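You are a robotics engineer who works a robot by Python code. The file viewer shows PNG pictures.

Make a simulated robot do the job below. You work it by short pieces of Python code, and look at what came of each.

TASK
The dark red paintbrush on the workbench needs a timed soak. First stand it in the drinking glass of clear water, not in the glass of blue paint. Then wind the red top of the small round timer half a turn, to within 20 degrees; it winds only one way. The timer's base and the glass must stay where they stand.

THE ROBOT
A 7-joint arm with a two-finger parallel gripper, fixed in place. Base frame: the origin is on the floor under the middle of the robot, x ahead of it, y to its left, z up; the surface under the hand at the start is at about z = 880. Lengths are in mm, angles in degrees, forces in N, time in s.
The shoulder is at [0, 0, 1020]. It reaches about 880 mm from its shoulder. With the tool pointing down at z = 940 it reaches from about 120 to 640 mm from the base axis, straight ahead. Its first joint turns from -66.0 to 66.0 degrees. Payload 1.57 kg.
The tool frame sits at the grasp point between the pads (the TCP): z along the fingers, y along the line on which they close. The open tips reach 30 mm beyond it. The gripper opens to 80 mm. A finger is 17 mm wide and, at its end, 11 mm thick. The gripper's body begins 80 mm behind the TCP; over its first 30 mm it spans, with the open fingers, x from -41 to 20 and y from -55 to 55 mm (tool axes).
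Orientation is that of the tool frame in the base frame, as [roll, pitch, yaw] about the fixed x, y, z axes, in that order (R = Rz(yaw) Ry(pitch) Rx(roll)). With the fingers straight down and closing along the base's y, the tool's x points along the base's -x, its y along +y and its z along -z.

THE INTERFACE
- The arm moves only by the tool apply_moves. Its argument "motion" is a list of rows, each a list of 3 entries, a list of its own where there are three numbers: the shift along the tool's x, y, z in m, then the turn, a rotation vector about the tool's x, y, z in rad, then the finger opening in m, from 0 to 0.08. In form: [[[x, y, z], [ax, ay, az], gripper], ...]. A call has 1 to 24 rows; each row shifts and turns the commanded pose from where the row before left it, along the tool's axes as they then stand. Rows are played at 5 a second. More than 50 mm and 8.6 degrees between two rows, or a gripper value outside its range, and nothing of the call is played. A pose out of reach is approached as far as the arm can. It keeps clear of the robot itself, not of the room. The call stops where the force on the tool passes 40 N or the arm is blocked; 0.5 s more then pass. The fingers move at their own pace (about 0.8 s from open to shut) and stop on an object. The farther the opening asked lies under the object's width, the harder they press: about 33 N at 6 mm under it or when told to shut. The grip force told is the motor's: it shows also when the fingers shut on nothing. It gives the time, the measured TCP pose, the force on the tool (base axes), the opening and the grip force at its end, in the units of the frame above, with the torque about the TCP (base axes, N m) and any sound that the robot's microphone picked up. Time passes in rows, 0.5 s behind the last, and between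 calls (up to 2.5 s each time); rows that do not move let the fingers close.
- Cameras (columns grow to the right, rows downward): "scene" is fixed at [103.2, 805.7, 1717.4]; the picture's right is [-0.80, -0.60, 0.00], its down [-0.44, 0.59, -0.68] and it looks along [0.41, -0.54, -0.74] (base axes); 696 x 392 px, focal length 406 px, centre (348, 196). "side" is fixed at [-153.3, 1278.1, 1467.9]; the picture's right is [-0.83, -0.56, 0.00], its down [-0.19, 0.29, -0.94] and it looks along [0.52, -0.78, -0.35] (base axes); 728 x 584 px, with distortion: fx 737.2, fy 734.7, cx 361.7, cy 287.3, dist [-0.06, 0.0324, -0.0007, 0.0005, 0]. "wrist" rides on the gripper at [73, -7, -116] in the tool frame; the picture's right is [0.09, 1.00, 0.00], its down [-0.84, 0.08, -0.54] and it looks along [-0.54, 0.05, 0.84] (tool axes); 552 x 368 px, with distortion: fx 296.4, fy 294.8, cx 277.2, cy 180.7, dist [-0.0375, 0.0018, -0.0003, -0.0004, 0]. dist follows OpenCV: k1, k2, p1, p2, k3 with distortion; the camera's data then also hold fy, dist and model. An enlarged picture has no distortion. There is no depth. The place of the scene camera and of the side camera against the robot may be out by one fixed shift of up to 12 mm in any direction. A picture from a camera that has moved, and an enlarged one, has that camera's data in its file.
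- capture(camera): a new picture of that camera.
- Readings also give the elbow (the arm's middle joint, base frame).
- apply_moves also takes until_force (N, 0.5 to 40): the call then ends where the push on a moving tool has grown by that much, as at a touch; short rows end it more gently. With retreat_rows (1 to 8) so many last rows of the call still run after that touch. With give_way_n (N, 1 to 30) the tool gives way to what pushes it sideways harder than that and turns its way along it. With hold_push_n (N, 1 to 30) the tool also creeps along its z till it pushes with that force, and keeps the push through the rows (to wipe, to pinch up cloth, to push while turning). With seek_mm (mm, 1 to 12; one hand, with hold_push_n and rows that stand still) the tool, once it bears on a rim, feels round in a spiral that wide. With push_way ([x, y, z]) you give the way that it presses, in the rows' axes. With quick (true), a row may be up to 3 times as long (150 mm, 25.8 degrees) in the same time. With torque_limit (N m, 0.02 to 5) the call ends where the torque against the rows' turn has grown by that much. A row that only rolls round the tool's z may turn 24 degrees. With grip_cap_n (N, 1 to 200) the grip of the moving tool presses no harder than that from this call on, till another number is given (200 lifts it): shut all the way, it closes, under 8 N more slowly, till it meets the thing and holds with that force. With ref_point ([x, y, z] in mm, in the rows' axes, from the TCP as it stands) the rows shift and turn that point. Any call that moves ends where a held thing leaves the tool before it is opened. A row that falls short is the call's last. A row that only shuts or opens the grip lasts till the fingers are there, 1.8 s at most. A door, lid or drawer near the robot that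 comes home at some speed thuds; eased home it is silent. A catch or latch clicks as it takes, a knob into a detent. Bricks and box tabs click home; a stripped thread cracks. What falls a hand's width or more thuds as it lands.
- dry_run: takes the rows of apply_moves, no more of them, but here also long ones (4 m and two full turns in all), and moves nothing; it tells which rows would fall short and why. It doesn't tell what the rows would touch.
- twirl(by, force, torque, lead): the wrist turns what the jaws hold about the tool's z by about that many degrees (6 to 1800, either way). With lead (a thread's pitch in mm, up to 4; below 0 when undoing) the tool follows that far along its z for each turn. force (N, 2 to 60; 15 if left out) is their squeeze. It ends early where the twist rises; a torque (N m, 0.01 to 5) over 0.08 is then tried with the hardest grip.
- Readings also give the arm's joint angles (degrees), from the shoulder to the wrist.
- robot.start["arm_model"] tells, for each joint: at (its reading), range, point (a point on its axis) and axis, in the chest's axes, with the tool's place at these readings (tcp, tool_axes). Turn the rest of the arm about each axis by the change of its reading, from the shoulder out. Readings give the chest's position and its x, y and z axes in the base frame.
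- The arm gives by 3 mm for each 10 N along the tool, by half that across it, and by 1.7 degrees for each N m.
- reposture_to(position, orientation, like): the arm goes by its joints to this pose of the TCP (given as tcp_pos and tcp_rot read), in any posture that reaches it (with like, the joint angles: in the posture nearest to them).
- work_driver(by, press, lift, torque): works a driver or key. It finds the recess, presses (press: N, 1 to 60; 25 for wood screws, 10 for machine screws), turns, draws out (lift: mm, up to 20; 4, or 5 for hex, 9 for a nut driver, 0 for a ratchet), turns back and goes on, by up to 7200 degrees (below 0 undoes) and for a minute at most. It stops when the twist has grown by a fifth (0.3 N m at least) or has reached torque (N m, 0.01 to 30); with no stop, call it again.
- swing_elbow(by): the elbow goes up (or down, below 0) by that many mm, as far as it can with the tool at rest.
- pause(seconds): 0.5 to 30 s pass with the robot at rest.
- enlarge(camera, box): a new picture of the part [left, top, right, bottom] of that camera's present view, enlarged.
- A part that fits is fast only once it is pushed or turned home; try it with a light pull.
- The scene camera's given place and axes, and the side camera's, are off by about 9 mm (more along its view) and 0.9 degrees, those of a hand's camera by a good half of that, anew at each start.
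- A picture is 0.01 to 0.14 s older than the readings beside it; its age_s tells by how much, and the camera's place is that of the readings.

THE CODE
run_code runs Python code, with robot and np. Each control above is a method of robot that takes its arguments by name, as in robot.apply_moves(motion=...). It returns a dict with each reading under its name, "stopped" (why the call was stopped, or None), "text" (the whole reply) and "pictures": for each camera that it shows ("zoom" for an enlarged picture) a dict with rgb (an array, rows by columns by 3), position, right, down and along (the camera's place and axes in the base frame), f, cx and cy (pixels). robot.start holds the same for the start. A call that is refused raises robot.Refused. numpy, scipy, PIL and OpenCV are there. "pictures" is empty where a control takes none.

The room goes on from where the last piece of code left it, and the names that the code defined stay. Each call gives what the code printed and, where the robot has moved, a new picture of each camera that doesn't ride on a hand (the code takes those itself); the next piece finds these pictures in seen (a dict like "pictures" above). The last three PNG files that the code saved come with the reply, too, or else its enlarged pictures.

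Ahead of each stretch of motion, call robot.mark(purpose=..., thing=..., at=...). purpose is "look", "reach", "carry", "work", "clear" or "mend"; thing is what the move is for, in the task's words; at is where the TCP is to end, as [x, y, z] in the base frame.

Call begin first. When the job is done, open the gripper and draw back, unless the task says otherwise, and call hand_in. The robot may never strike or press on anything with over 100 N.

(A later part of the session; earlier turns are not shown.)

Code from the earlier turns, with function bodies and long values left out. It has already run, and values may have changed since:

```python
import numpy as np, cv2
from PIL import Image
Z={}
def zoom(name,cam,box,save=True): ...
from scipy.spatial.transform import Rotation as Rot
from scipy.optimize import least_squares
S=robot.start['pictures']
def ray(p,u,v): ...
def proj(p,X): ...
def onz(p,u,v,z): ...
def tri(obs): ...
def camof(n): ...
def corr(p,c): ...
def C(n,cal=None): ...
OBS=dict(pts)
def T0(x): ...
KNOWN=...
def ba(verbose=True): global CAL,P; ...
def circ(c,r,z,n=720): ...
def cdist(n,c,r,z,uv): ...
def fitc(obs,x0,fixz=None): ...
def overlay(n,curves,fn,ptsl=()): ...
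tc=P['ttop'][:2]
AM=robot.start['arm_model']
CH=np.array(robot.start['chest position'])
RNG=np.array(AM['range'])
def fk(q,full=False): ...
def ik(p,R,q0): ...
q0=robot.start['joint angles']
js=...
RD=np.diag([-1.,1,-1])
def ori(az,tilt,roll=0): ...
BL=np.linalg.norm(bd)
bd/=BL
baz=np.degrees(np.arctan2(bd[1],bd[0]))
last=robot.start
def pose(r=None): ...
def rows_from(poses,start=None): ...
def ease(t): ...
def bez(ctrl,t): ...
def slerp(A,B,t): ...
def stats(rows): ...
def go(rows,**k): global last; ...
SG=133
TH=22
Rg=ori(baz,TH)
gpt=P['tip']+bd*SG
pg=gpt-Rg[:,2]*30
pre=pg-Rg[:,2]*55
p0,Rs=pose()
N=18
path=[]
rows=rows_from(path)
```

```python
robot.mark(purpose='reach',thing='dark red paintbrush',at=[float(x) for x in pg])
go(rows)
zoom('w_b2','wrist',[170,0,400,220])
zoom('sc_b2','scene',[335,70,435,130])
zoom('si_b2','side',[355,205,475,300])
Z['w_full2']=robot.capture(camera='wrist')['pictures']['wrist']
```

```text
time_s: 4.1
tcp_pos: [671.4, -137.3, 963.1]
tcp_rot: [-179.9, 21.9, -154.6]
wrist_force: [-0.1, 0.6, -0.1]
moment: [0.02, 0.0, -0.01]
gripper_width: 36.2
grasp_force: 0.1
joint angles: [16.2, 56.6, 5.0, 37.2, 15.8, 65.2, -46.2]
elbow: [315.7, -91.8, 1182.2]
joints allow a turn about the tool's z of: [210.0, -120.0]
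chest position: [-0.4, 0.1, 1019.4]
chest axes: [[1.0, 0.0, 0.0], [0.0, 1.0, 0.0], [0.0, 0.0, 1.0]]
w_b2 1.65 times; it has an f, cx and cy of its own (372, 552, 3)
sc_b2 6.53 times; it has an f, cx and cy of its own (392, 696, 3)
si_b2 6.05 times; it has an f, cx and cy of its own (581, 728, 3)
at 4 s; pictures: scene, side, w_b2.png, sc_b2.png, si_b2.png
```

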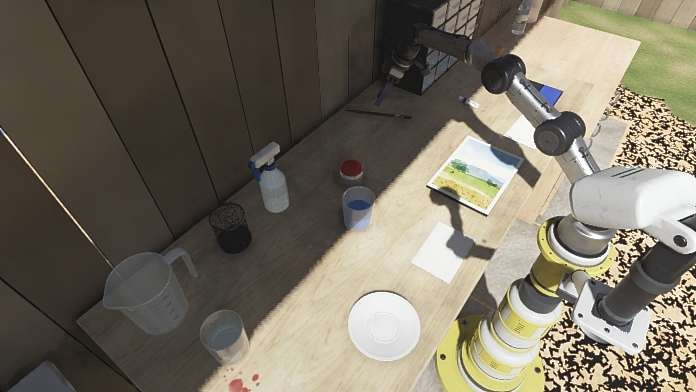

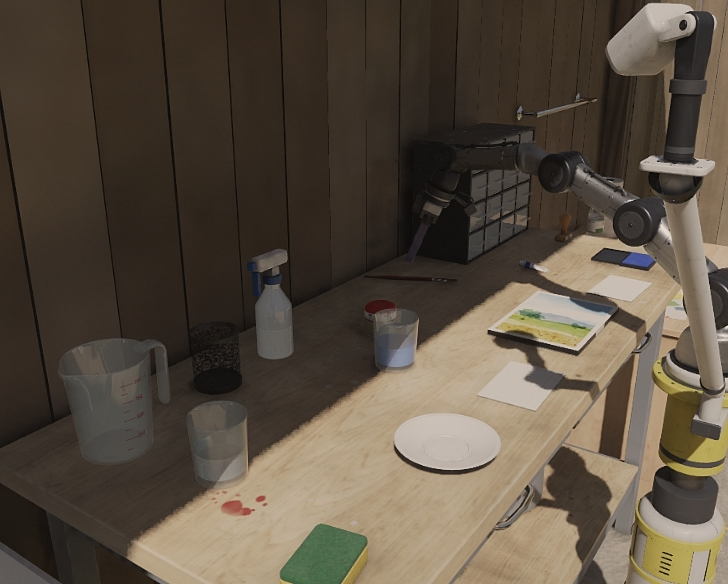

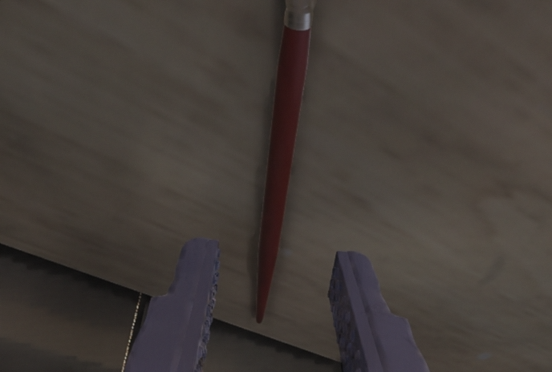

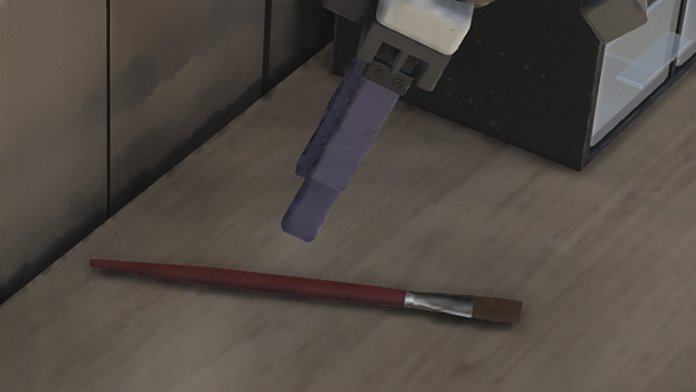

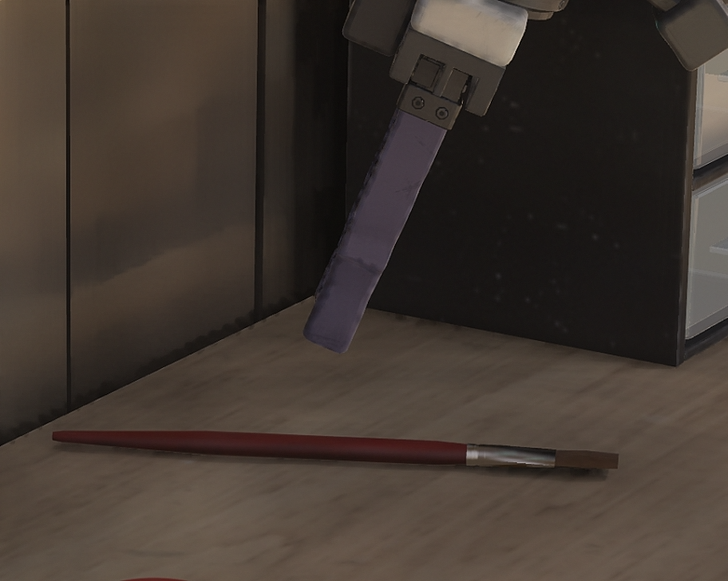

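```python
p1,R1=pose()
def T1(x): return p1+R1@np.array(x,float)
print(proj(C('w_b2'),P['tail']),proj(C('w_b2'),P['ferr']))
print(proj(C('sc_b2'),T1([0,26,29])),proj(C('si_b2'),T1([0,25,30])))
OBS['tail']=OBS['tail']+[('w_b2',259.5,322)]
OBS['ferr']=OBS['ferr']+[('w_b2',297.5,27)]
KNOWN+= [('sc_b2',296,236,T1([0,26,29]),1.5),('si_b2',324.5,346,T1([0,25,30]),1.5),
 ('w_b2',219,240,T1([8.5,-18.1,30]),0.8),('w_b2',336,250,T1([8.5,18.1,30]),0.8)]
ba()
for k in ['tail','ferr','tip']: print(k,R1.T@(P[k]-p1))
c=C('w_b2')
for v,ul,ur in [(40,283,310),(100,274,302),(160,267,293),(220,261,283),(280,257,272)]:
    a=onz(c,ul,v,883);b=onz(c,ur,v,883);print(((a+b)/2-P['tip'])@bd,np.linalg.norm(a-b))
```

```text
[[260.6 318.9]] [[303.9  18.4]]
[[298.2 229.4]] [[325.1 339.1]]
tail [780.5 -86.  884.9] [ 0.   0.3  0.1 -0.1  0.4 -0.4 -0.6  0.4]
ferr [ 634.8 -156.   885. ] [-1.  -0.9 -0.7 -0.4 -0.3 -1.3  0.4 -0.6]
fer2 [ 603.6 -170.7  884.8] [-0.  -0.4  0.2  0.3  0.2  0.1]
tip [ 582.1 -181.7  884.6] [ 0.2  0.6  0.3  0.  -0.1  1. ]
pA [ 391.1 -199.2  892.2] [ 0.2  0.1 -0.3  0.1 -0.1  0. ]
pB [391.6  60.3 892.2] [ 1.4 -0.  -0.4  0.8 -0.1  0.7]
pC [211.8  60.1 892. ] [-0.2 -1.  -0.5 -0.4  0.4 -0.9]
pD [ 212.2 -199.5  892.1] [ 0.6  0.9 -0.2 -0.6]
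ptree [356.5 -26.  892.2] [ 0.4  0.7 -0.1  0.3 -0.4  0.4]
rA [304.3 146.8 882.3] [-0.1 -0.1 -0.3  0.2 -0.2 -0.3]
rB [299.2 296.1 882.2] [-0.4  0.2  0.3 -0.2 -0.   0. ]
rC [200.  292.4 882.3] [-0.5 -0.   0.3  0.4 -0.2  0. ]
rD [205.1 143.2 882.1] [ 0.8 -0.3 -0.  -0.1  0.3  0.4]
lA [ 304.9 -276.5  882.1] [-0.2  0.   0.6 -0.9  0.5  0.4]
lB [ 297.  -426.2  882.3] [-0.8  0.2  0.5  0.2 -0.3  0.2]
lC [ 197.6 -420.5  882.2] [ 0.1 -0.2 -0.1  0.2]
lD [ 205.6 -272.   882.2] [ 0.1  0.1 -0.1 -0.1]
tubeA [ 434.  -387.5  880.7] [ 0.3 -0.1 -0.2  0.1  0.  -0.1]
tubeB [ 430.2 -360.3  881.2] [-0.   0.1  0.2  0.  -0.   0.3]
padA [ 372.1 -621.4  888.2] [-0.4 -0.   0.3 -0.1]
padB [ 229.8 -624.2  887.5] [ 0.7 -0.  -0.5  0.1]
ttop [572.5 162.4 941.2] [-0.9 -0.1  0.7  0.1]
t40 [575.3 194.7 926.9] [-0. -0.  0.  0.]
t50 [547.2 182.2 926.6] [-0.1 -0.   0.1  0. ]
grim [486.3 690.1 972.4] [ 0.7  0.2 -0.5 -0.1]
sc_fing mm [-0.5  1.2]
si_fing mm [-0.1  0.5]
sc_fing mm [-0.1 -0.4]
si_fing mm [0.3 0.4]
w_fL mm [-0.1 -0.1]
w_fR mm [-1.  -0.3]
w_fL mm [-0.2  0.4]
w_fR mm [-1.2  0. ]
sc_b2 mm [ 1.6 -1.1]
si_b2 mm [ 0.8 -0.4]
w_b2 mm [ 1.6 -0.1]
w_b2 mm [ 0.6 -0.1]
[[ 3.05  6.67 11.08 -0.78 -0.01  0.45]
 [-5.67 10.25  5.85  0.26 -0.44  0.23]
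 [-3.02 -5.54  1.61 -0.06 -0.4  -0.37]] 24.151302820073248 
sd [2.74 2.45 2.18 0.11 0.11 0.12 3.72 2.07 2.99 0.07 0.13 0.08 0.47 0.43 0.85 0.07 0.07 0.15 0.87 0.7  0.93 0.65 0.48 0.93]
tail [-82.7  -0.3 117.5]
ferr [67.2 -1.1 57.2]
tip [121.8  -1.7  35.7]
63.56419813190334 8.311653505734782
83.77686501441009 9.566790893888117
108.92308433957693 9.979652522104846
141.090687067254 9.633710879812227
183.66401553682726 7.645114329288111
at 4 s; pictures: none, as the robot has not moved
```

```python
bd=P['tail']-P['tip']; BL=np.linalg.norm(bd); bd/=BL
tg=p1+R1@np.array([0,-0.3,55.3]); print(tg)
robot.mark(purpose='reach',thing='dark red paintbrush',at=[float(x) for x in tg])
fr=[0.25,0.5,0.72,0.87,0.95,1.0]
go(rows_from([(p1+(tg-p1)*f,R1,36-10*min(1,f*2)) for f in fr]),until_force=3)
zoom('w_b3','wrist',[200,60,360,220])
zoom('sc_b3','scene',[335,80,435,140])
zoom('si_b3','side',[375,245,435,295])
```

```text
[ 690.2 -128.8  911.8]
time_s: 6.9
tcp_pos: [692.2, -129.1, 911.9]
tcp_rot: [-179.9, 21.9, -154.0]
wrist_force: [0.8, 0.4, -0.2]
moment: [0.01, 0.01, 0.0]
gripper_width: 26.4
grasp_force: 0.1
joint angles: [14.9, 63.9, 4.4, 32.3, 15.8, 63.3, -46.0]
elbow: [336.7, -89.1, 1142.6]
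joints allow a turn about the tool's z of: [210.0, -120.0]
chest position: [-0.4, 0.1, 1019.4]
chest axes: [[1.0, 0.0, 0.0], [0.0, 1.0, 0.0], [0.0, 0.0, 1.0]]
w_b3 2.30 times; it has an f, cx and cy of its own (372, 552, 3)
sc_b3 6.53 times; it has an f, cx and cy of its own (392, 696, 3)
si_b3 11.58 times; it has an f, cx and cy of its own (581, 728, 3)
at 7 s; pictures: scene, side, w_b3.png, sc_b3.png, si_b3.png
```

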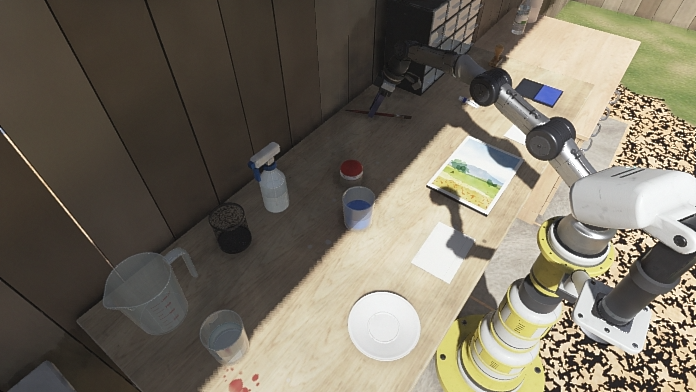

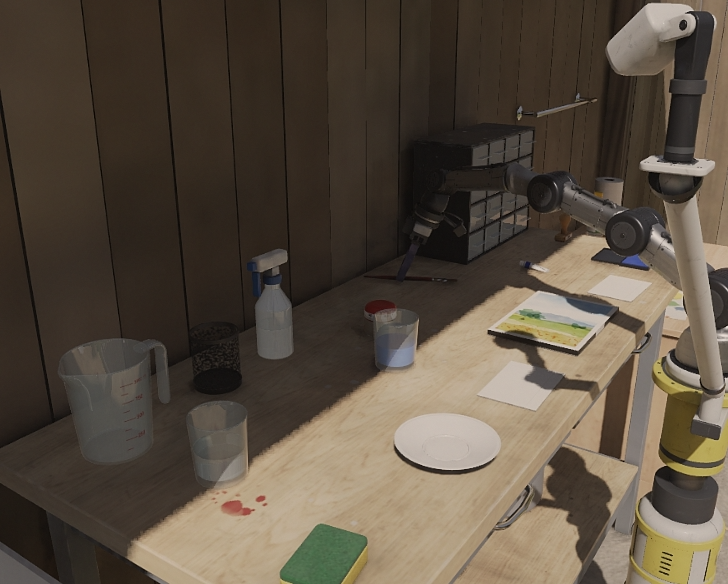

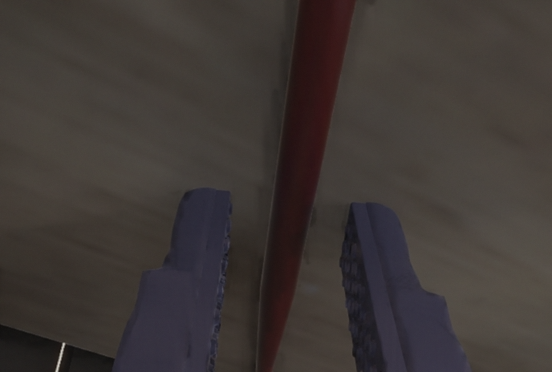

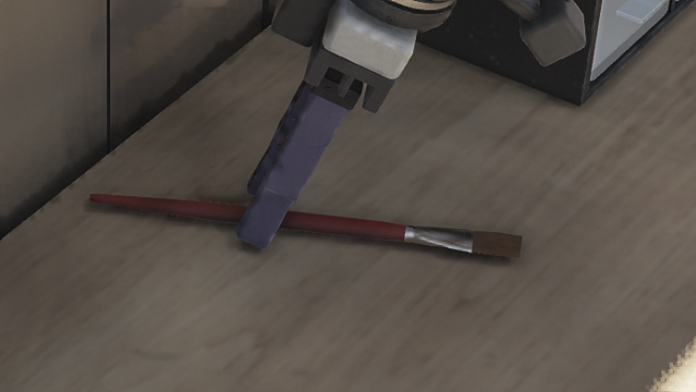

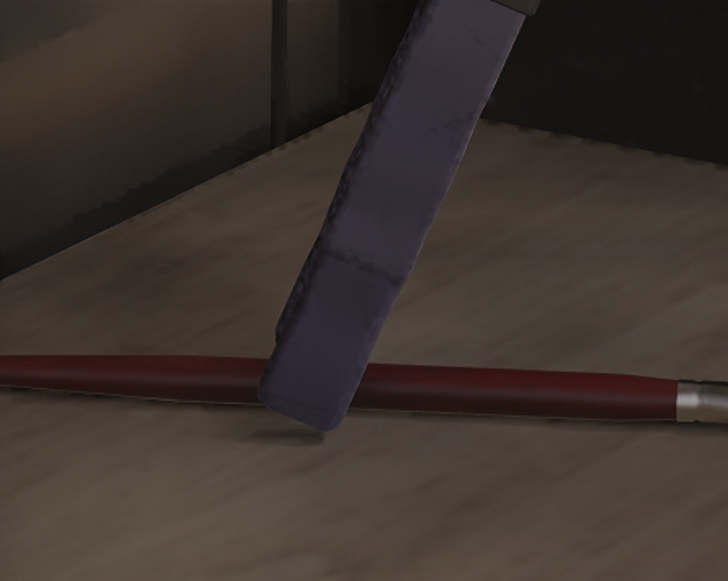

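```python
p2,R2=pose()
def T2(x): return p2+R2@np.array(x,float)
for y in [13.2,16,20,24]:
    print(y,proj(C('si_b3'),[T2([8.5,y,30]),T2([-8.5,y,30])]).ravel())
print(T2([8.5,0,30]),T2([-8.5,0,30]))
for s in [110,120,130,150,160]: print(s,proj(C('si_b3'),P['tip']+bd*s))
q=T2([8.5,16,30]); 
for z in [878,879,880]: q[2]=z; print(z,proj(C('si_b3'),q))
for k in ['tail','ferr','tip']: print(k,R2.T@(P[k]-p2))
zoom('si_b4','side',[385,265,420,292],False)
im=np.clip(Z['si_b4']['rgb'].astype(float)*2.4,0,255).astype(np.uint8); Image.fromarray(im).save('a.png')
```

```text
13.2 [341.  424.  263.5 391.2]
16 [339.7 428.7 262.1 395.7]
20 [337.9 435.3 260.1 402.3]
24 [336.1 441.9 258.1 408.9]
[ 695.2 -127.7  880.9] [ 709.4 -120.8  887.2]
110 [[422.1 388.5]]
120 [[372.9 386.4]]
130 [[323.8 384.2]]
150 [[225.8 379.8]]
160 [[177.  377.7]]
878 [[339.6 442.1]]
879 [[339.6 437.4]]
880 [[339.7 432.7]]
tail [-81.1   0.1  61.7]
ferr [68.8  1.   1.3]
tip [123.4   1.  -20.1]
si_b4 15.20 times; it has an f, cx and cy of its own (581, 728, 3)
at 7 s; pictures: a.png
```

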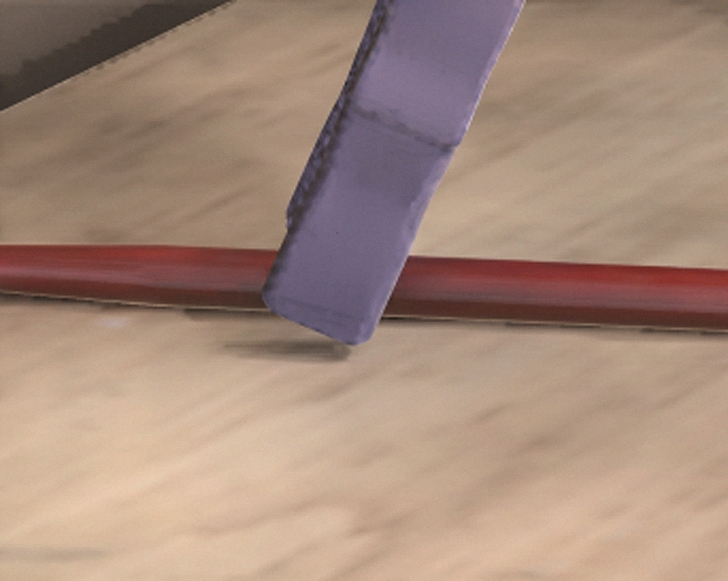

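```python
tg=p2+np.array([0,0,-1.1])+R2[:,1]*0.4
robot.mark(purpose='reach',thing='dark red paintbrush',at=[float(x) for x in tg])
go(rows_from([(tg,R2,20),(tg,R2,0),(tg,R2,0)]),grip_cap_n=22)
zoom('w_b5','wrist',[200,0,360,260])
zoom('si_b5','side',[355,235,475,300])
```

```text
time_s: 8.2
tcp_pos: [690.2, -131.1, 910.7]
tcp_rot: [-180.0, 21.9, -154.1]
wrist_force: [-0.4, 0.0, -0.6]
mean force: [-0.2, 0.02, 0.14]
moment: [-0.01, -0.02, 0.03]
gripper_width: 8.6
grasp_force: 23.1
joint angles: [15.0, 63.5, 4.7, 32.9, 15.9, 62.8, -46.2]
elbow: [335.0, -87.4, 1145.4]
joints allow a turn about the tool's z of: [210.0, -120.0]
chest position: [-0.4, 0.1, 1019.4]
chest axes: [[1.0, 0.0, 0.0], [0.0, 1.0, 0.0], [0.0, 0.0, 1.0]]
w_b5 1.40 times; it has an f, cx and cy of its own (372, 552, 3)
si_b5 6.06 times; it has an f, cx and cy of its own (581, 728, 3)
at 8 s; pictures: scene, side, w_b5.png, si_b5.png
```

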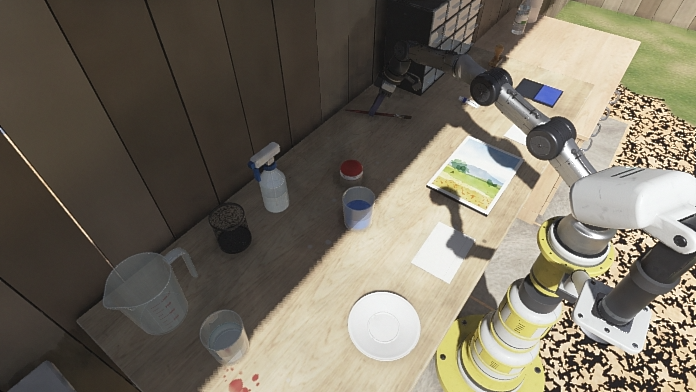

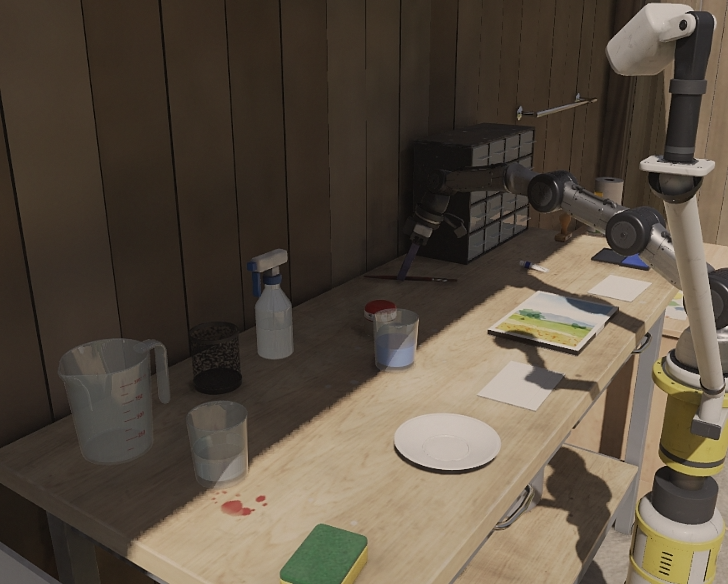

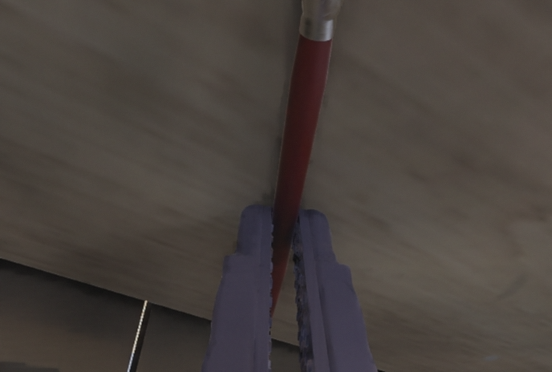

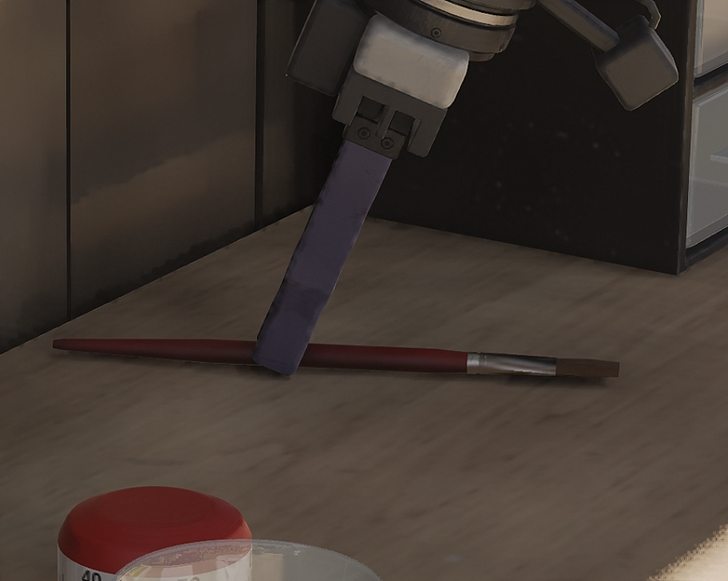

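```python
gr,_=fitc([('sc_glass',[(215,185),(358,50),(441,133),(300,264),(240,108),(400,62),(414,206),(237,239),(290,66)]),
            ('si_glass',[(188,156),(510,119),(380,55),(320,217),(250,82),(460,69),(450,187),(220,196)])],[485,690,38,971]); print('rim',gr)
def fit_rz(n,uv,x0):
    s=least_squares(lambda x:[np.linalg.norm(onz(C(n),u,v,x[1])[:2]-gr[:2])-x[0] for u,v in uv],x0); return s.x,s.fun
print('water',fit_rz('si_glass',[(223,312),(345,368),(380,221),(501,280),(260,352),(460,335)],[35,930]))
print('bottom',fit_rz('si_glass',[(360,480),(285,469),(247,440),(440,463),(495,420)],[33,890]))
TIP=np.array([123,0,-21.]); TAIL=np.array([-81.5,0,60.7])
gaz=np.degrees(np.arctan2(gr[1],gr[0])); er=np.array([np.cos(np.radians(gaz)),np.sin(np.radians(gaz)),0]); G=np.r_[gr[:2],0]
Rpre=ori(gaz,22+70); ppre=G+er*-8+[0,0,1000]-Rpre@TIP; print(ppre)
p3=np.array([690.7,-129.5,910.7]); R3=pose()[1]
N=24; ts=np.linspace(0,1,400)
ctrl=[p3,p3+[-25,-10,230],np.array([540,230,1230]),ppre+[50,-160,70],ppre]
cur=np.array([bez(ctrl,t) for t in ts]); L=np.r_[0,np.cumsum(np.linalg.norm(np.diff(cur,axis=0),axis=1))]; print('len',L[-1])
def trap(N,a,b):
    v=np.ones(N); v[:a]=(np.arange(a)+0.7)/(a+0.7); v[N-b:]=((np.arange(b)+0.7)/(b+0.7))[::-1]; return np.cumsum(v)/v.sum()
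fs=trap(N,3,3); path=[]
for f in fs:
    p=np.array([np.interp(f*L[-1],L,cur[:,i]) for i in range(3)])
    u=np.clip((f-0.04)/0.96,0,1); u=0.5*u+0.5*ease(u)
    path.append((p,ori(25.9+(gaz-25.9)*u,21.9+(92-21.9)*u),0))
rows=rows_from(path,(p3,R3)); print(stats(rows))
q=last['joint angles']
for p,R,g in path:
    q,e=ik(p,R,q); print(p,p+R@TIP,p+R@TAIL,p+R@[95,0,-116],q,round(e,1))
print(robot.dry_run(motion=rows)['text'])
```

```text
rim [487.6 689.2  39.9 972.2]
water (array([ 34.7, 925.9]), array([ 0.2,  0. , -0.2,  0.5, -0.5,  0.1]))
bottom (array([ 33.1, 892. ]), array([-0.3, -0.6, -0.3,  0.6,  0.6]))
[ 492.6  696.2 1123.7]
len 982.1503575765855
(np.float64(47.313329847953334), np.float64(4.75177050549851))
[ 689.7 -129.7  919.6] [ 580.  -182.9  893.2] [778.1 -86.8 893.7] [ 571.5 -187.1  991.8] [ 15.1  63.4   4.1  32.5  15.8  64.  -45.9] 0.0
[ 686.6 -128.3  941.1] [ 576.9 -181.6  914.7] [775.  -85.4 915.1] [ 568.4 -185.7 1013.3] [ 15.   62.    3.3  32.6  15.5  66.  -45.2] 0.0
[ 680.4 -120.7  974.1] [ 571.5 -174.6  945.5] [768.8 -76.9 950. ] [ 561.4 -179.6 1043.9] [ 14.8  57.9   3.4  35.   16.2  66.8 -45.3] 0.0
[ 669.6 -100.5 1015.4] [ 562.8 -155.6  982. ] [758.2 -54.9 995.2] [ 549.3 -162.6 1079.8] [ 13.8  50.8   4.7  40.4  17.9  65.6 -45.8] 0.0
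[ 657.5  -71.6 1050.7] [ 553.3 -127.9 1011.6] [ 745.9  -23.8 1035.3] [ 535.9 -137.3 1108.6] [ 12.   43.7   6.3  46.4  19.9  63.1 -46.3] 0.0
[ 645.   -36.7 1080.1] [ 544.1  -94.2 1034.6] [ 732.9   13.3 1070.2] [ 522.3 -106.7 1130.4] [  9.7  37.1   7.9  52.1  22.3  59.8 -46.7] 0.0
[ 632.7    1.9 1104.3] [ 535.7  -56.5 1051.9] [ 719.6   54.4 1100.6] [ 509.4  -72.5 1146. ] [  6.8  31.2   9.5  57.4  24.8  56.  -47.2] 0.0
[ 620.7   43.1 1124.3] [ 528.5  -16.  1064.5] [ 706.3   97.9 1127.1] [ 497.4  -35.9 1156.4] [  3.5  26.1  11.   62.1  27.7  51.8 -47.8] 0.0
[ 609.3   86.  1140.6] [ 522.4   26.8 1073.3] [ 692.9  143.  1150.5] [ 486.7    2.5 1162.5] [ -0.3  21.7  12.6  66.   30.9  47.1 -48.7] 0.0
[ 598.4  130.2 1153.7] [ 517.6   71.4 1079. ] [ 679.5  189.  1171. ] [ 477.5   42.3 1164.8] [ -4.4  18.1  14.2  69.3  34.6  42.  -50.1] 0.0
[ 588.2  175.2 1164.1] [ 513.8  117.6 1082.1] [ 666.1  235.5 1188.8] [ 469.7   83.4 1163.9] [ -8.8  15.3  15.9  71.6  38.8  36.7 -52.1] 0.0
[ 578.5  220.8 1172. ] [ 511.   165.1 1083.1] [ 652.9  282.2 1204.1] [ 463.3  125.6 1160.4] [-13.5  13.3  18.1  72.9  44.1  31.2 -55.2] 0.0
[ 569.5  266.9 1177.6] [ 509.1  213.7 1082.2] [ 639.7  328.8 1217. ] [ 458.3  169.  1154.6] [-18.3  11.8  21.1  72.7  50.7  25.9 -60. ] 0.0
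[ 560.9  313.3 1181. ] [ 507.7  263.4 1079.8] [ 626.8  375.1 1227.5] [ 454.4  213.5 1146.8] [-23.1  10.4  25.9  70.   59.2  21.  -66.6] 0.0
[ 552.9  359.9 1182.4] [ 506.7  313.9 1076. ] [ 614.2  421.1 1235.5] [ 451.6  258.9 1137.4] [-27.8   8.9  33.6  63.9  68.6  17.1 -74.3] 0.0
[ 545.2  406.6 1181.7] [ 505.8  364.9 1070.9] [ 602.   466.7 1240.9] [ 449.5  305.3 1126.5] [-32.3   7.8  43.2  54.1  77.1  14.  -81.2] 0.0
[ 537.9  453.3 1179. ] [ 504.9  416.3 1064.5] [ 590.1  511.7 1243.7] [ 447.9  352.4 1114.3] [-36.5   8.5  52.2  42.   83.5  11.4 -86.2] 0.0
[ 530.8  499.8 1174.2] [ 503.6  467.6 1056.7] [ 578.6  556.3 1243.8] [ 446.3  400.  1100.8] [-40.5  12.1  58.7  29.   87.8   9.1 -89.4] 0.0
[ 523.6  546.  1167.1] [ 501.6  518.7 1047.3] [ 567.3  600.3 1241. ] [ 444.5  447.7 1086.1] [-44.1  18.8  61.2  16.7  90.4   7.  -91.2] 0.0
[ 516.   591.8 1157.6] [ 498.6  569.1 1036.2] [ 556.1  643.8 1235.2] [ 441.8  495.3 1070. ] [-47.5  28.4  59.1   6.3  91.7   4.9 -92. ] 0.0
[ 507.6  636.7 1145.5] [ 493.9  618.2 1022.8] [ 544.4  686.5 1226. ] [ 437.7  542.2 1052.3] [ -50.6   39.6   50.8    2.   115.7    3.2 -115.8] 0.0
[ 500.3  668.7 1134.7] [ 489.   653.  1011.5] [ 535.2  717.  1217. ] [ 433.2  575.6 1038.2] [ -52.8   48.5   41.5    2.   152.2    3.1 -152.2] 0.1
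[ 495.   688.3 1127. ] [ 484.9  674.1 1003.5] [ 528.8  735.8 1210.3] [ 429.4  596.1 1028.7] [ -54.    54.8   34.5    2.   164.     3.  -164. ] 0.9
[ 492.6  696.2 1123.7] [ 483.   682.6 1000. ] [ 526.   743.4 1207.2] [ 427.6  604.3 1024.7] [ -54.5   57.7   31.2    2.   164.     2.9 -164. ] 1.7
every row is in reach
at 8 s; pictures: scene, side
```

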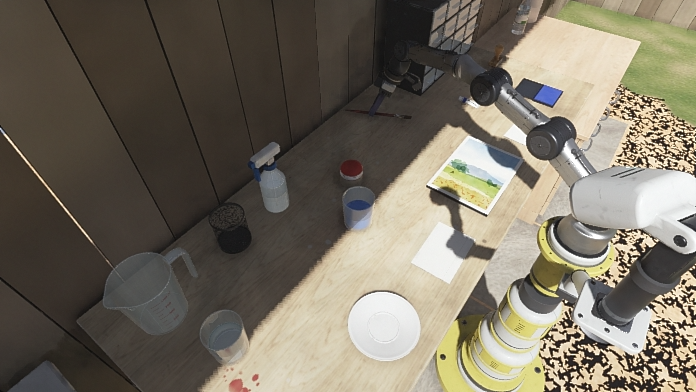

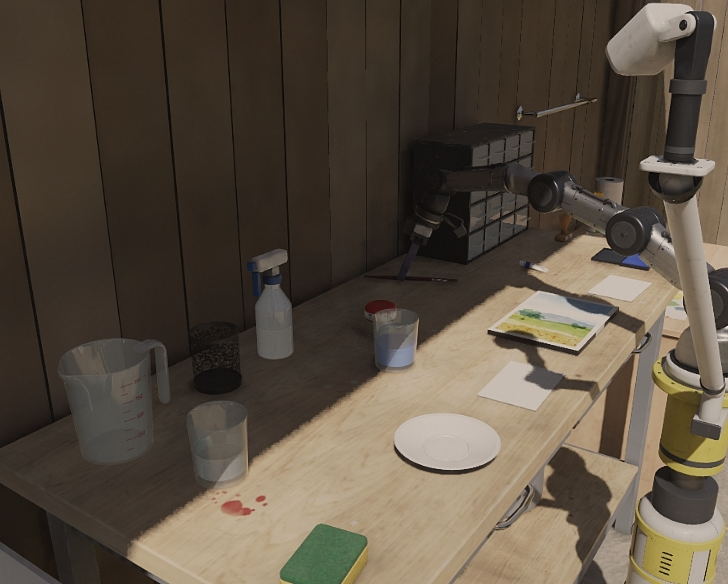

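```python
TP=87
Rpre=ori(gaz,TP); ppre=G+er*-13+[0,0,994]-Rpre@TIP; print(ppre)
ctrl=[p3,p3+[-25,-10,230],np.array([540,230,1230]),ppre+[25,-130,75],ppre]
cur=np.array([bez(ctrl,t) for t in ts]); L=np.r_[0,np.cumsum(np.linalg.norm(np.diff(cur,axis=0),axis=1))]; print('len',L[-1])
path=[]; a0=np.degrees(np.arctan2(p3[1],p3[0]))
for f in fs:
    p=np.array([np.interp(f*L[-1],L,cur[:,i]) for i in range(3)])
    u=np.clip((f-0.04)/0.96,0,1); u=0.7*u+0.3*ease(u)
    a=np.degrees(np.arctan2(p[1],p[0])); d=a-25.9; wd=14
    az=25.9+(0 if d<-wd else d if d>wd else (d+wd)**2/(4*wd))
    path.append((p,ori(az,21.9+(TP-21.9)*u),0))
rows=rows_from(path,(p3,R3)); print(stats(rows))
def ik2(p,R,q0):
    q0=np.clip(np.array(q0,float),RNG[:,0]+1e-3,RNG[:,1]-1e-3)
    def res(q):
        a,B=fk(q); return np.r_[a-p,np.degrees(Rot.from_matrix(B.T@R).as_rotvec())*3,(q-q0)*0.01,(q[2]-5)*0.03]
    s=least_squares(res,q0,bounds=(RNG[:,0],RNG[:,1])); return s.x,np.linalg.norm(s.fun[:6])
q=last['joint angles']
for p,R,g in path:
    q,e=ik2(p,R,q); print(p,p+R@TIP,p+R@TAIL,p+R@[100,0,-116],q,round(e,1))
print(robot.dry_run(motion=rows)['text'])
```

```text
[ 495.9  700.9 1115.7]
len 987.0162013085233
(np.float64(47.54777219594397), np.float64(4.816028727583554))
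[ 689.7 -129.7  919.6] [ 580.  -182.9  893.2] [778.1 -86.8 893.7] [ 567.3 -189.1  990. ] [ 15.1  63.1   4.8  31.9  15.8  64.2 -45.9] 0.0
[ 686.6 -128.3  941.2] [ 576.9 -181.5  914.8] [775.  -85.3 915.3] [ 564.2 -187.7 1011.5] [ 15.   61.4   4.8  31.4  15.5  66.3 -45.1] 0.0
[ 680.3 -120.6  974.4] [ 571.1 -173.6  945.2] [769.2 -77.4 950.7] [ 556.5 -180.7 1041.6] [ 14.8  56.8   5.1  34.7  16.3  66.3 -45. ] 0.0
[ 669.4 -100.  1015.7] [ 561.5 -152.4  981.1] [759.1 -56.5 996.5] [ 543.  -161.4 1076.7] [ 13.7  49.7   5.3  42.   18.   63.8 -44.8] 0.0
[ 657.   -70.6 1050.9] [ 550.8 -122.2 1010.4] [ 747.5  -26.7 1036.6] [ 528.1 -133.2 1104.8] [ 11.8  42.9   5.3  49.7  19.7  60.2 -44.2] 0.0
[ 644.2  -35.3 1080. ] [ 540.1  -85.9 1033.3] [ 735.3    8.9 1071.1] [ 512.9  -99.1 1126.2] [  9.1  36.8   5.3  57.   21.2  56.1 -43. ] 0.0
[ 631.5    3.7 1103.9] [ 529.9  -45.6 1050.7] [ 722.8   48.1 1100.7] [ 498.   -61.1 1141.8] [  5.7  31.5   5.2  63.5  22.5  51.4 -41.3] 0.0
[ 619.1   45.2 1123.4] [ 520.5   -2.6 1063.7] [ 710.4   89.6 1126.3] [ 483.8  -20.4 1152.5] [  1.7  26.9   5.2  69.2  23.4  46.2 -39. ] 0.0
[ 607.1   88.4 1139.3] [ 512.1   42.3 1073. ] [ 698.2  132.6 1148.4] [ 470.5   22.1 1159.1] [ -2.9  23.2   5.2  74.   23.6  40.6 -35.9] 0.0
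[ 595.7  132.8 1152.1] [ 504.7   88.5 1079.2] [ 686.1  176.6 1167.6] [ 458.3   66.  1162.3] [ -8.   20.4   5.1  78.   22.7  34.6 -31.8] 0.0
[ 584.9  177.9 1162.2] [ 498.6  135.2 1082.9] [ 673.8  222.  1184.2] [ 447.7  110.  1162.5] [-13.4  18.6   5.1  80.9  20.8  28.6 -27. ] 0.0
[ 574.6  223.7 1169.9] [ 493.9  181.8 1084.5] [ 661.2  268.7 1198.3] [ 439.   153.2 1160.2] [-18.8  17.8   5.1  82.8  18.2  22.7 -22.1] 0.0
[ 564.9  269.9 1175.4] [ 490.6  228.4 1084.2] [ 648.3  316.6 1210.1] [ 432.4  195.8 1155.6] [-24.   18.1   5.1  83.8  15.   17.1 -17.3] 0.0
[ 555.8  316.5 1178.7] [ 488.4  275.2 1082.2] [ 635.1  365.1 1219.6] [ 427.7  237.9 1149.1] [-28.8  19.2   5.   83.8  11.5  11.8 -12.6] 0.0
[ 547.2  363.2 1180.1] [ 487.2  322.3 1078.6] [ 621.7  414.1 1226.8] [ 424.9  279.8 1140.8] [-33.2  21.3   5.   82.8   7.9   6.9  -8.3] 0.0
[ 539.1  410.1 1179.4] [ 486.6  369.9 1073.6] [ 608.3  463.  1231.8] [ 423.7  321.9 1130.9] [-37.2  24.1   5.   80.9   4.8   2.3  -4.9] 0.0
[ 531.6  457.  1176.7] [ 486.5  418.2 1067.1] [ 595.1  511.5 1234.3] [ 423.9  364.4 1119.4] [-40.6  27.7   5.   77.8  -0.6  -1.7   0.6] 0.0
[ 524.5  503.7 1171.9] [ 486.3  467.  1058.9] [ 582.4  559.3 1234.3] [ 424.7  407.8 1106.4] [-43.8  32.1   5.   73.5  -0.3  -5.2   0.3] 0.0
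[ 517.9  550.3 1164.7] [ 486.   516.4 1049. ] [ 570.4  606.  1231.5] [ 425.7  452.3 1091.5] [-46.7  37.3   4.9  67.9  -0.2  -7.8   0.2] 0.0
[ 511.6  596.3 1154.9] [ 485.3  565.7 1036.8] [ 559.1  651.7 1225.6] [ 426.6  497.3 1074.7] [-49.3  43.3   4.8  60.5  -0.2  -9.4   0.2] 0.0
[ 505.3  641.6 1141.7] [ 483.9  614.4 1021.8] [ 548.3  696.1 1215.9] [ 427.1  542.2 1055.3] [-51.7  50.4   4.7  51.   -0.2  -9.7   0.2] 0.0
[ 500.6  673.7 1129.4] [ 482.3  649.  1008.4] [ 540.5  727.4 1205.8] [ 426.9  574.5 1038.9] [-53.3  56.6   4.6  42.1  -0.2  -8.7   0.2] 0.0
[ 497.4  693.1 1120. ] [480.8 670.1 998.5] [ 535.5  746.3 1197.7] [ 426.4  594.2 1027.2] [-54.3  61.1   4.6  35.   -0.2  -7.2   0.2] 0.0
[ 495.9  700.9 1115.7] [480.1 678.5 994. ] [ 533.4  753.9 1193.9] [ 426.   602.1 1021.9] [-54.7  63.1   4.7  31.4  -0.2  -6.3   0.2] 0.0
every row is in reach
at 8 s; pictures: scene, side
```

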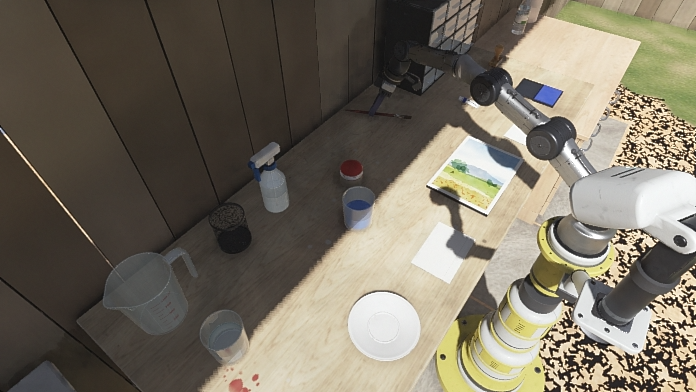

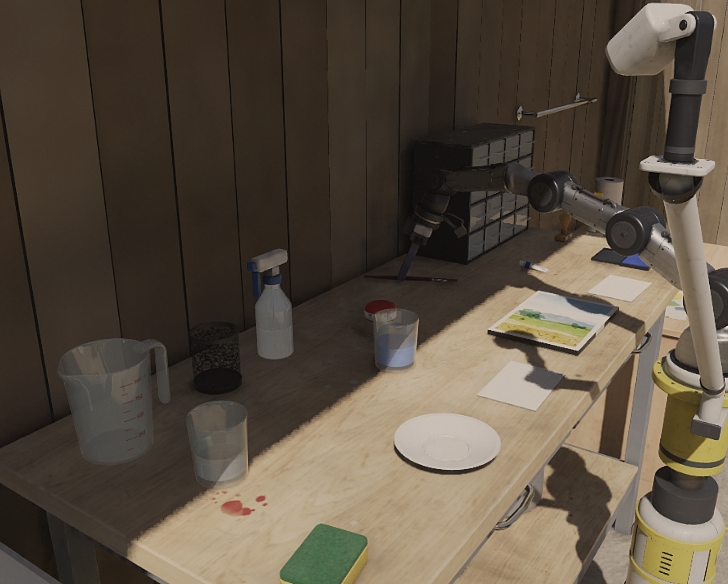

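```python
p3=np.array([690.8,-129.7,910.7]); R3=ori(25.75,21.9)
path=[]
for f in fs:
    p=np.array([np.interp(f*L[-1],L,cur[:,i]) for i in range(3)])
    u=np.clip((f-0.04)/0.96,0,1); u=0.85*u+0.15*ease(u)
    a=np.degrees(np.arctan2(p[1],p[0])); d=a-25.75; wd=11
    az=25.75+(0 if d<-wd else d if d>wd else (d+wd)**2/(4*wd))
    path.append((p,ori(az,21.9+(TP-21.9)*u),0))
rows=rows_from(path,(p3,R3)); print(stats(rows))
t=robot.dry_run(motion=rows)['text']; print(t)
assert 'every row is in reach' in t
robot.mark(purpose='carry',thing='dark red paintbrush',at=[float(x) for x in ppre])
go(rows)
CMD=(path[-1][0],path[-1][1])
zoom('w_g1','wrist',[200,0,360,260])
zoom('sc_g1','scene',[120,270,290,385])
zoom('si_g1','side',[110,230,300,500])
```

```text
(np.float64(47.54777219594397), np.float64(4.874060092464498))
every row is in reach
time_s: 13.5
tcp_pos: [495.4, 703.8, 1115.3]
tcp_rot: [-179.1, 86.9, -124.2]
wrist_force: [0.5, 0.3, -0.4]
moment: [0.01, 0.02, 0.02]
gripper_width: 8.6
grasp_force: 23.1
joint angles: [-54.9, 60.4, 21.6, 9.9, -8.3, 1.1, 8.3]
elbow: [202.2, 285.9, 1108.3]
joints allow a turn about the tool's z of: [330.0, -330.0]
chest position: [-0.4, 0.1, 1019.4]
chest axes: [[1.0, 0.0, 0.0], [0.0, 1.0, 0.0], [0.0, 0.0, 1.0]]
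w_g1 1.40 times; it has an f, cx and cy of its own (372, 552, 3)
sc_g1 3.41 times; it has an f, cx and cy of its own (392, 696, 3)
si_g1 2.12 times; it has an f, cx and cy of its own (581, 728, 3)
at 13 s; pictures: scene, side, w_g1.png, sc_g1.png, si_g1.png
```

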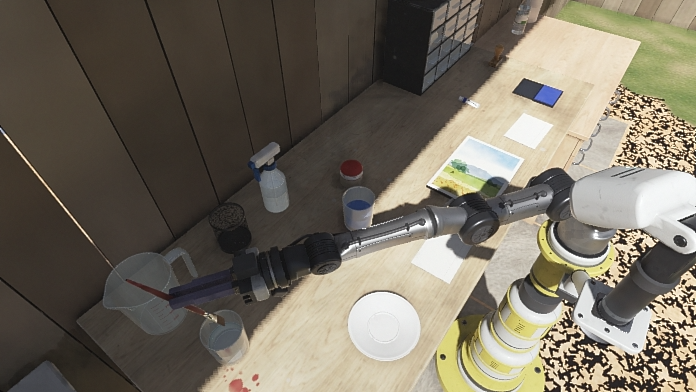

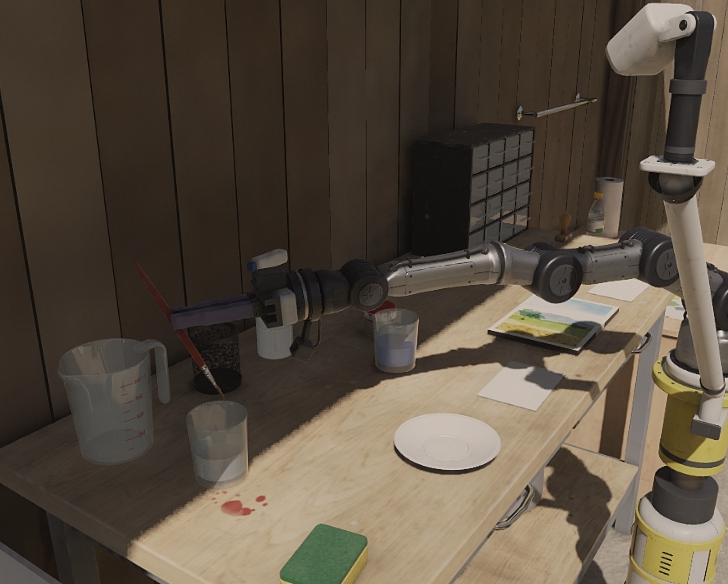

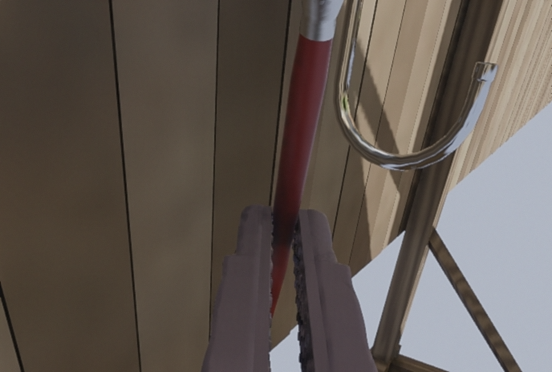

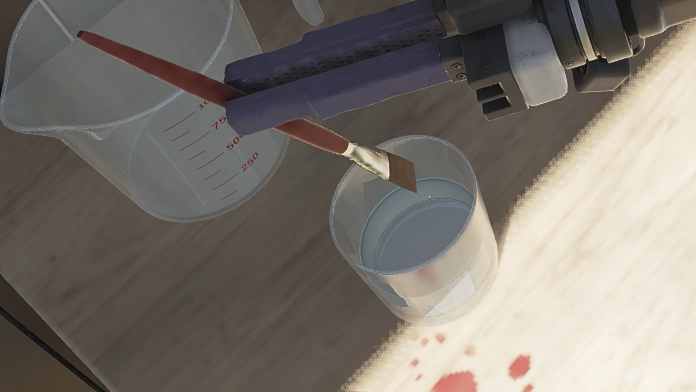

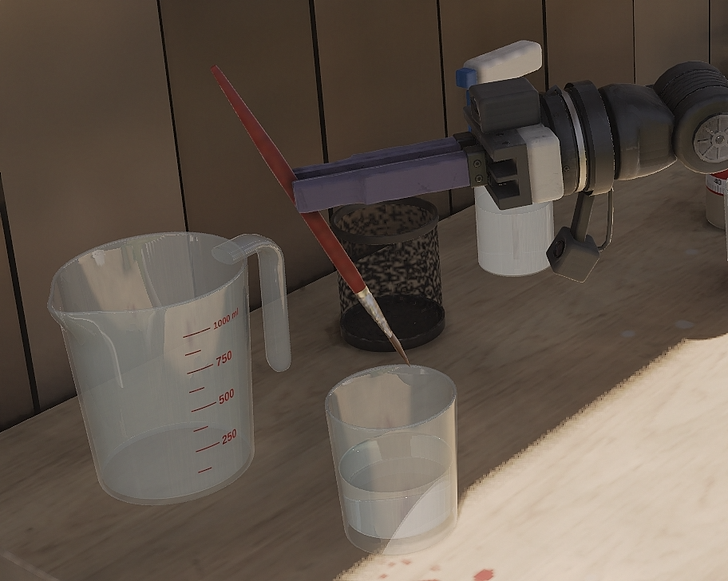

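```python
zoom('sc_g2','scene',[180,295,270,355])
zoom('si_g2','side',[170,350,270,445])
p4,R4=pose()
print('pred tip',p4+R4@TIP,'tail',p4+R4@TAIL, 'cmd',CMD[0]+CMD[1]@TIP,CMD[0]+CMD[1]@TAIL)
print('tip',tri([(C('sc_g1'),415,178),(C('si_g1'),407,361)]))
print('ferr',tri([(C('sc_g1'),347,148),(C('si_g1'),361,290.5)]))
print('tail',tri([(C('sc_g1'),78,33.5),(C('si_g1'),213,66)]))
print(fk(last['joint angles'])[0])
```

```text
sc_g2 6.53 times; it has an f, cx and cy of its own (392, 696, 3)
si_g2 6.03 times; it has an f, cx and cy of its own (581, 728, 3)
pred tip [479.6 681.1 993.6] tail [ 532.7  757.  1193.4] cmd [480.1 678.5 994. ] [ 533.4  753.9 1193.9]
tip (array([481.3, 679.4, 994. ]), array([0.2, 0.2]))
ferr (array([ 494.4,  698.5, 1045.8]), array([0.5, 0.5]))
tail (array([ 535.8,  754.7, 1194.5]), array([0.7, 0.7]))
[ 494.3  703.  1115.4]
at 13 s; pictures: sc_g2.png, si_g2.png
```

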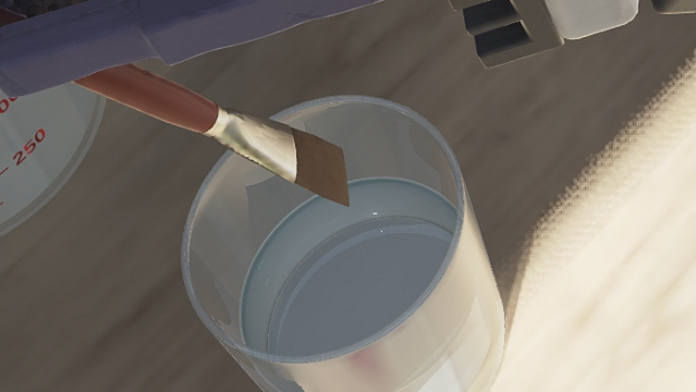

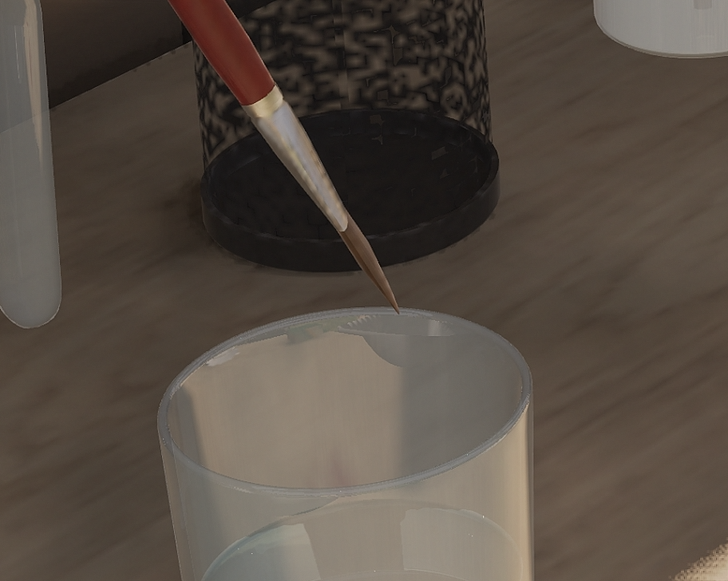

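```python
def bpose(roff,z,tilt):
    R=ori(gaz,tilt); return G+er*roff+[0,0,z]-R@TIP,R
path=[]
for f in trap(10,2,3):
    p,R=bpose(-13+(-28.5+13)*f,994+(899-994)*f,87+(77-87)*f); path.append((p,R,0))
rows=rows_from(path,CMD); print(stats(rows))
t=robot.dry_run(motion=rows)['text']; print(t)
assert 'every row is in reach' in t
robot.mark(purpose='carry',thing='dark red paintbrush',at=[float(x) for x in bpose(-29.5,893,76.3)[0]])
go(rows); CMD=path[-1][:2]
zoom('sc_g3','scene',[150,300,270,380])
zoom('si_g3','side',[160,385,280,495])
zoom('si_g3b','side',[100,320,340,500])
```

```text
(np.float64(14.11879636685375), np.float64(1.3760330578512505))
every row is in reach
time_s: 15.7
tcp_pos: [498.9, 706.5, 1013.9]
tcp_rot: [-178.6, 77.1, -124.0]
wrist_force: [0.0, 0.4, -0.3]
moment: [-0.02, 0.01, 0.03]
gripper_width: 8.6
grasp_force: 23.1
joint angles: [-54.8, 69.0, 9.1, 23.9, -7.8, 0.7, 7.5]
elbow: [209.1, 294.2, 1096.0]
joints allow a turn about the tool's z of: [330.0, -330.0]
chest position: [-0.4, 0.1, 1019.4]
chest axes: [[1.0, 0.0, 0.0], [0.0, 1.0, 0.0], [0.0, 0.0, 1.0]]
sc_g3 4.90 times; it has an f, cx and cy of its own (392, 696, 3)
si_g3 5.18 times; it has an f, cx and cy of its own (581, 728, 3)
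si_g3b 2.99 times; it has an f, cx and cy of its own (581, 728, 3)
at 16 s; pictures: scene, side, sc_g3.png, si_g3.png, si_g3b.png
```

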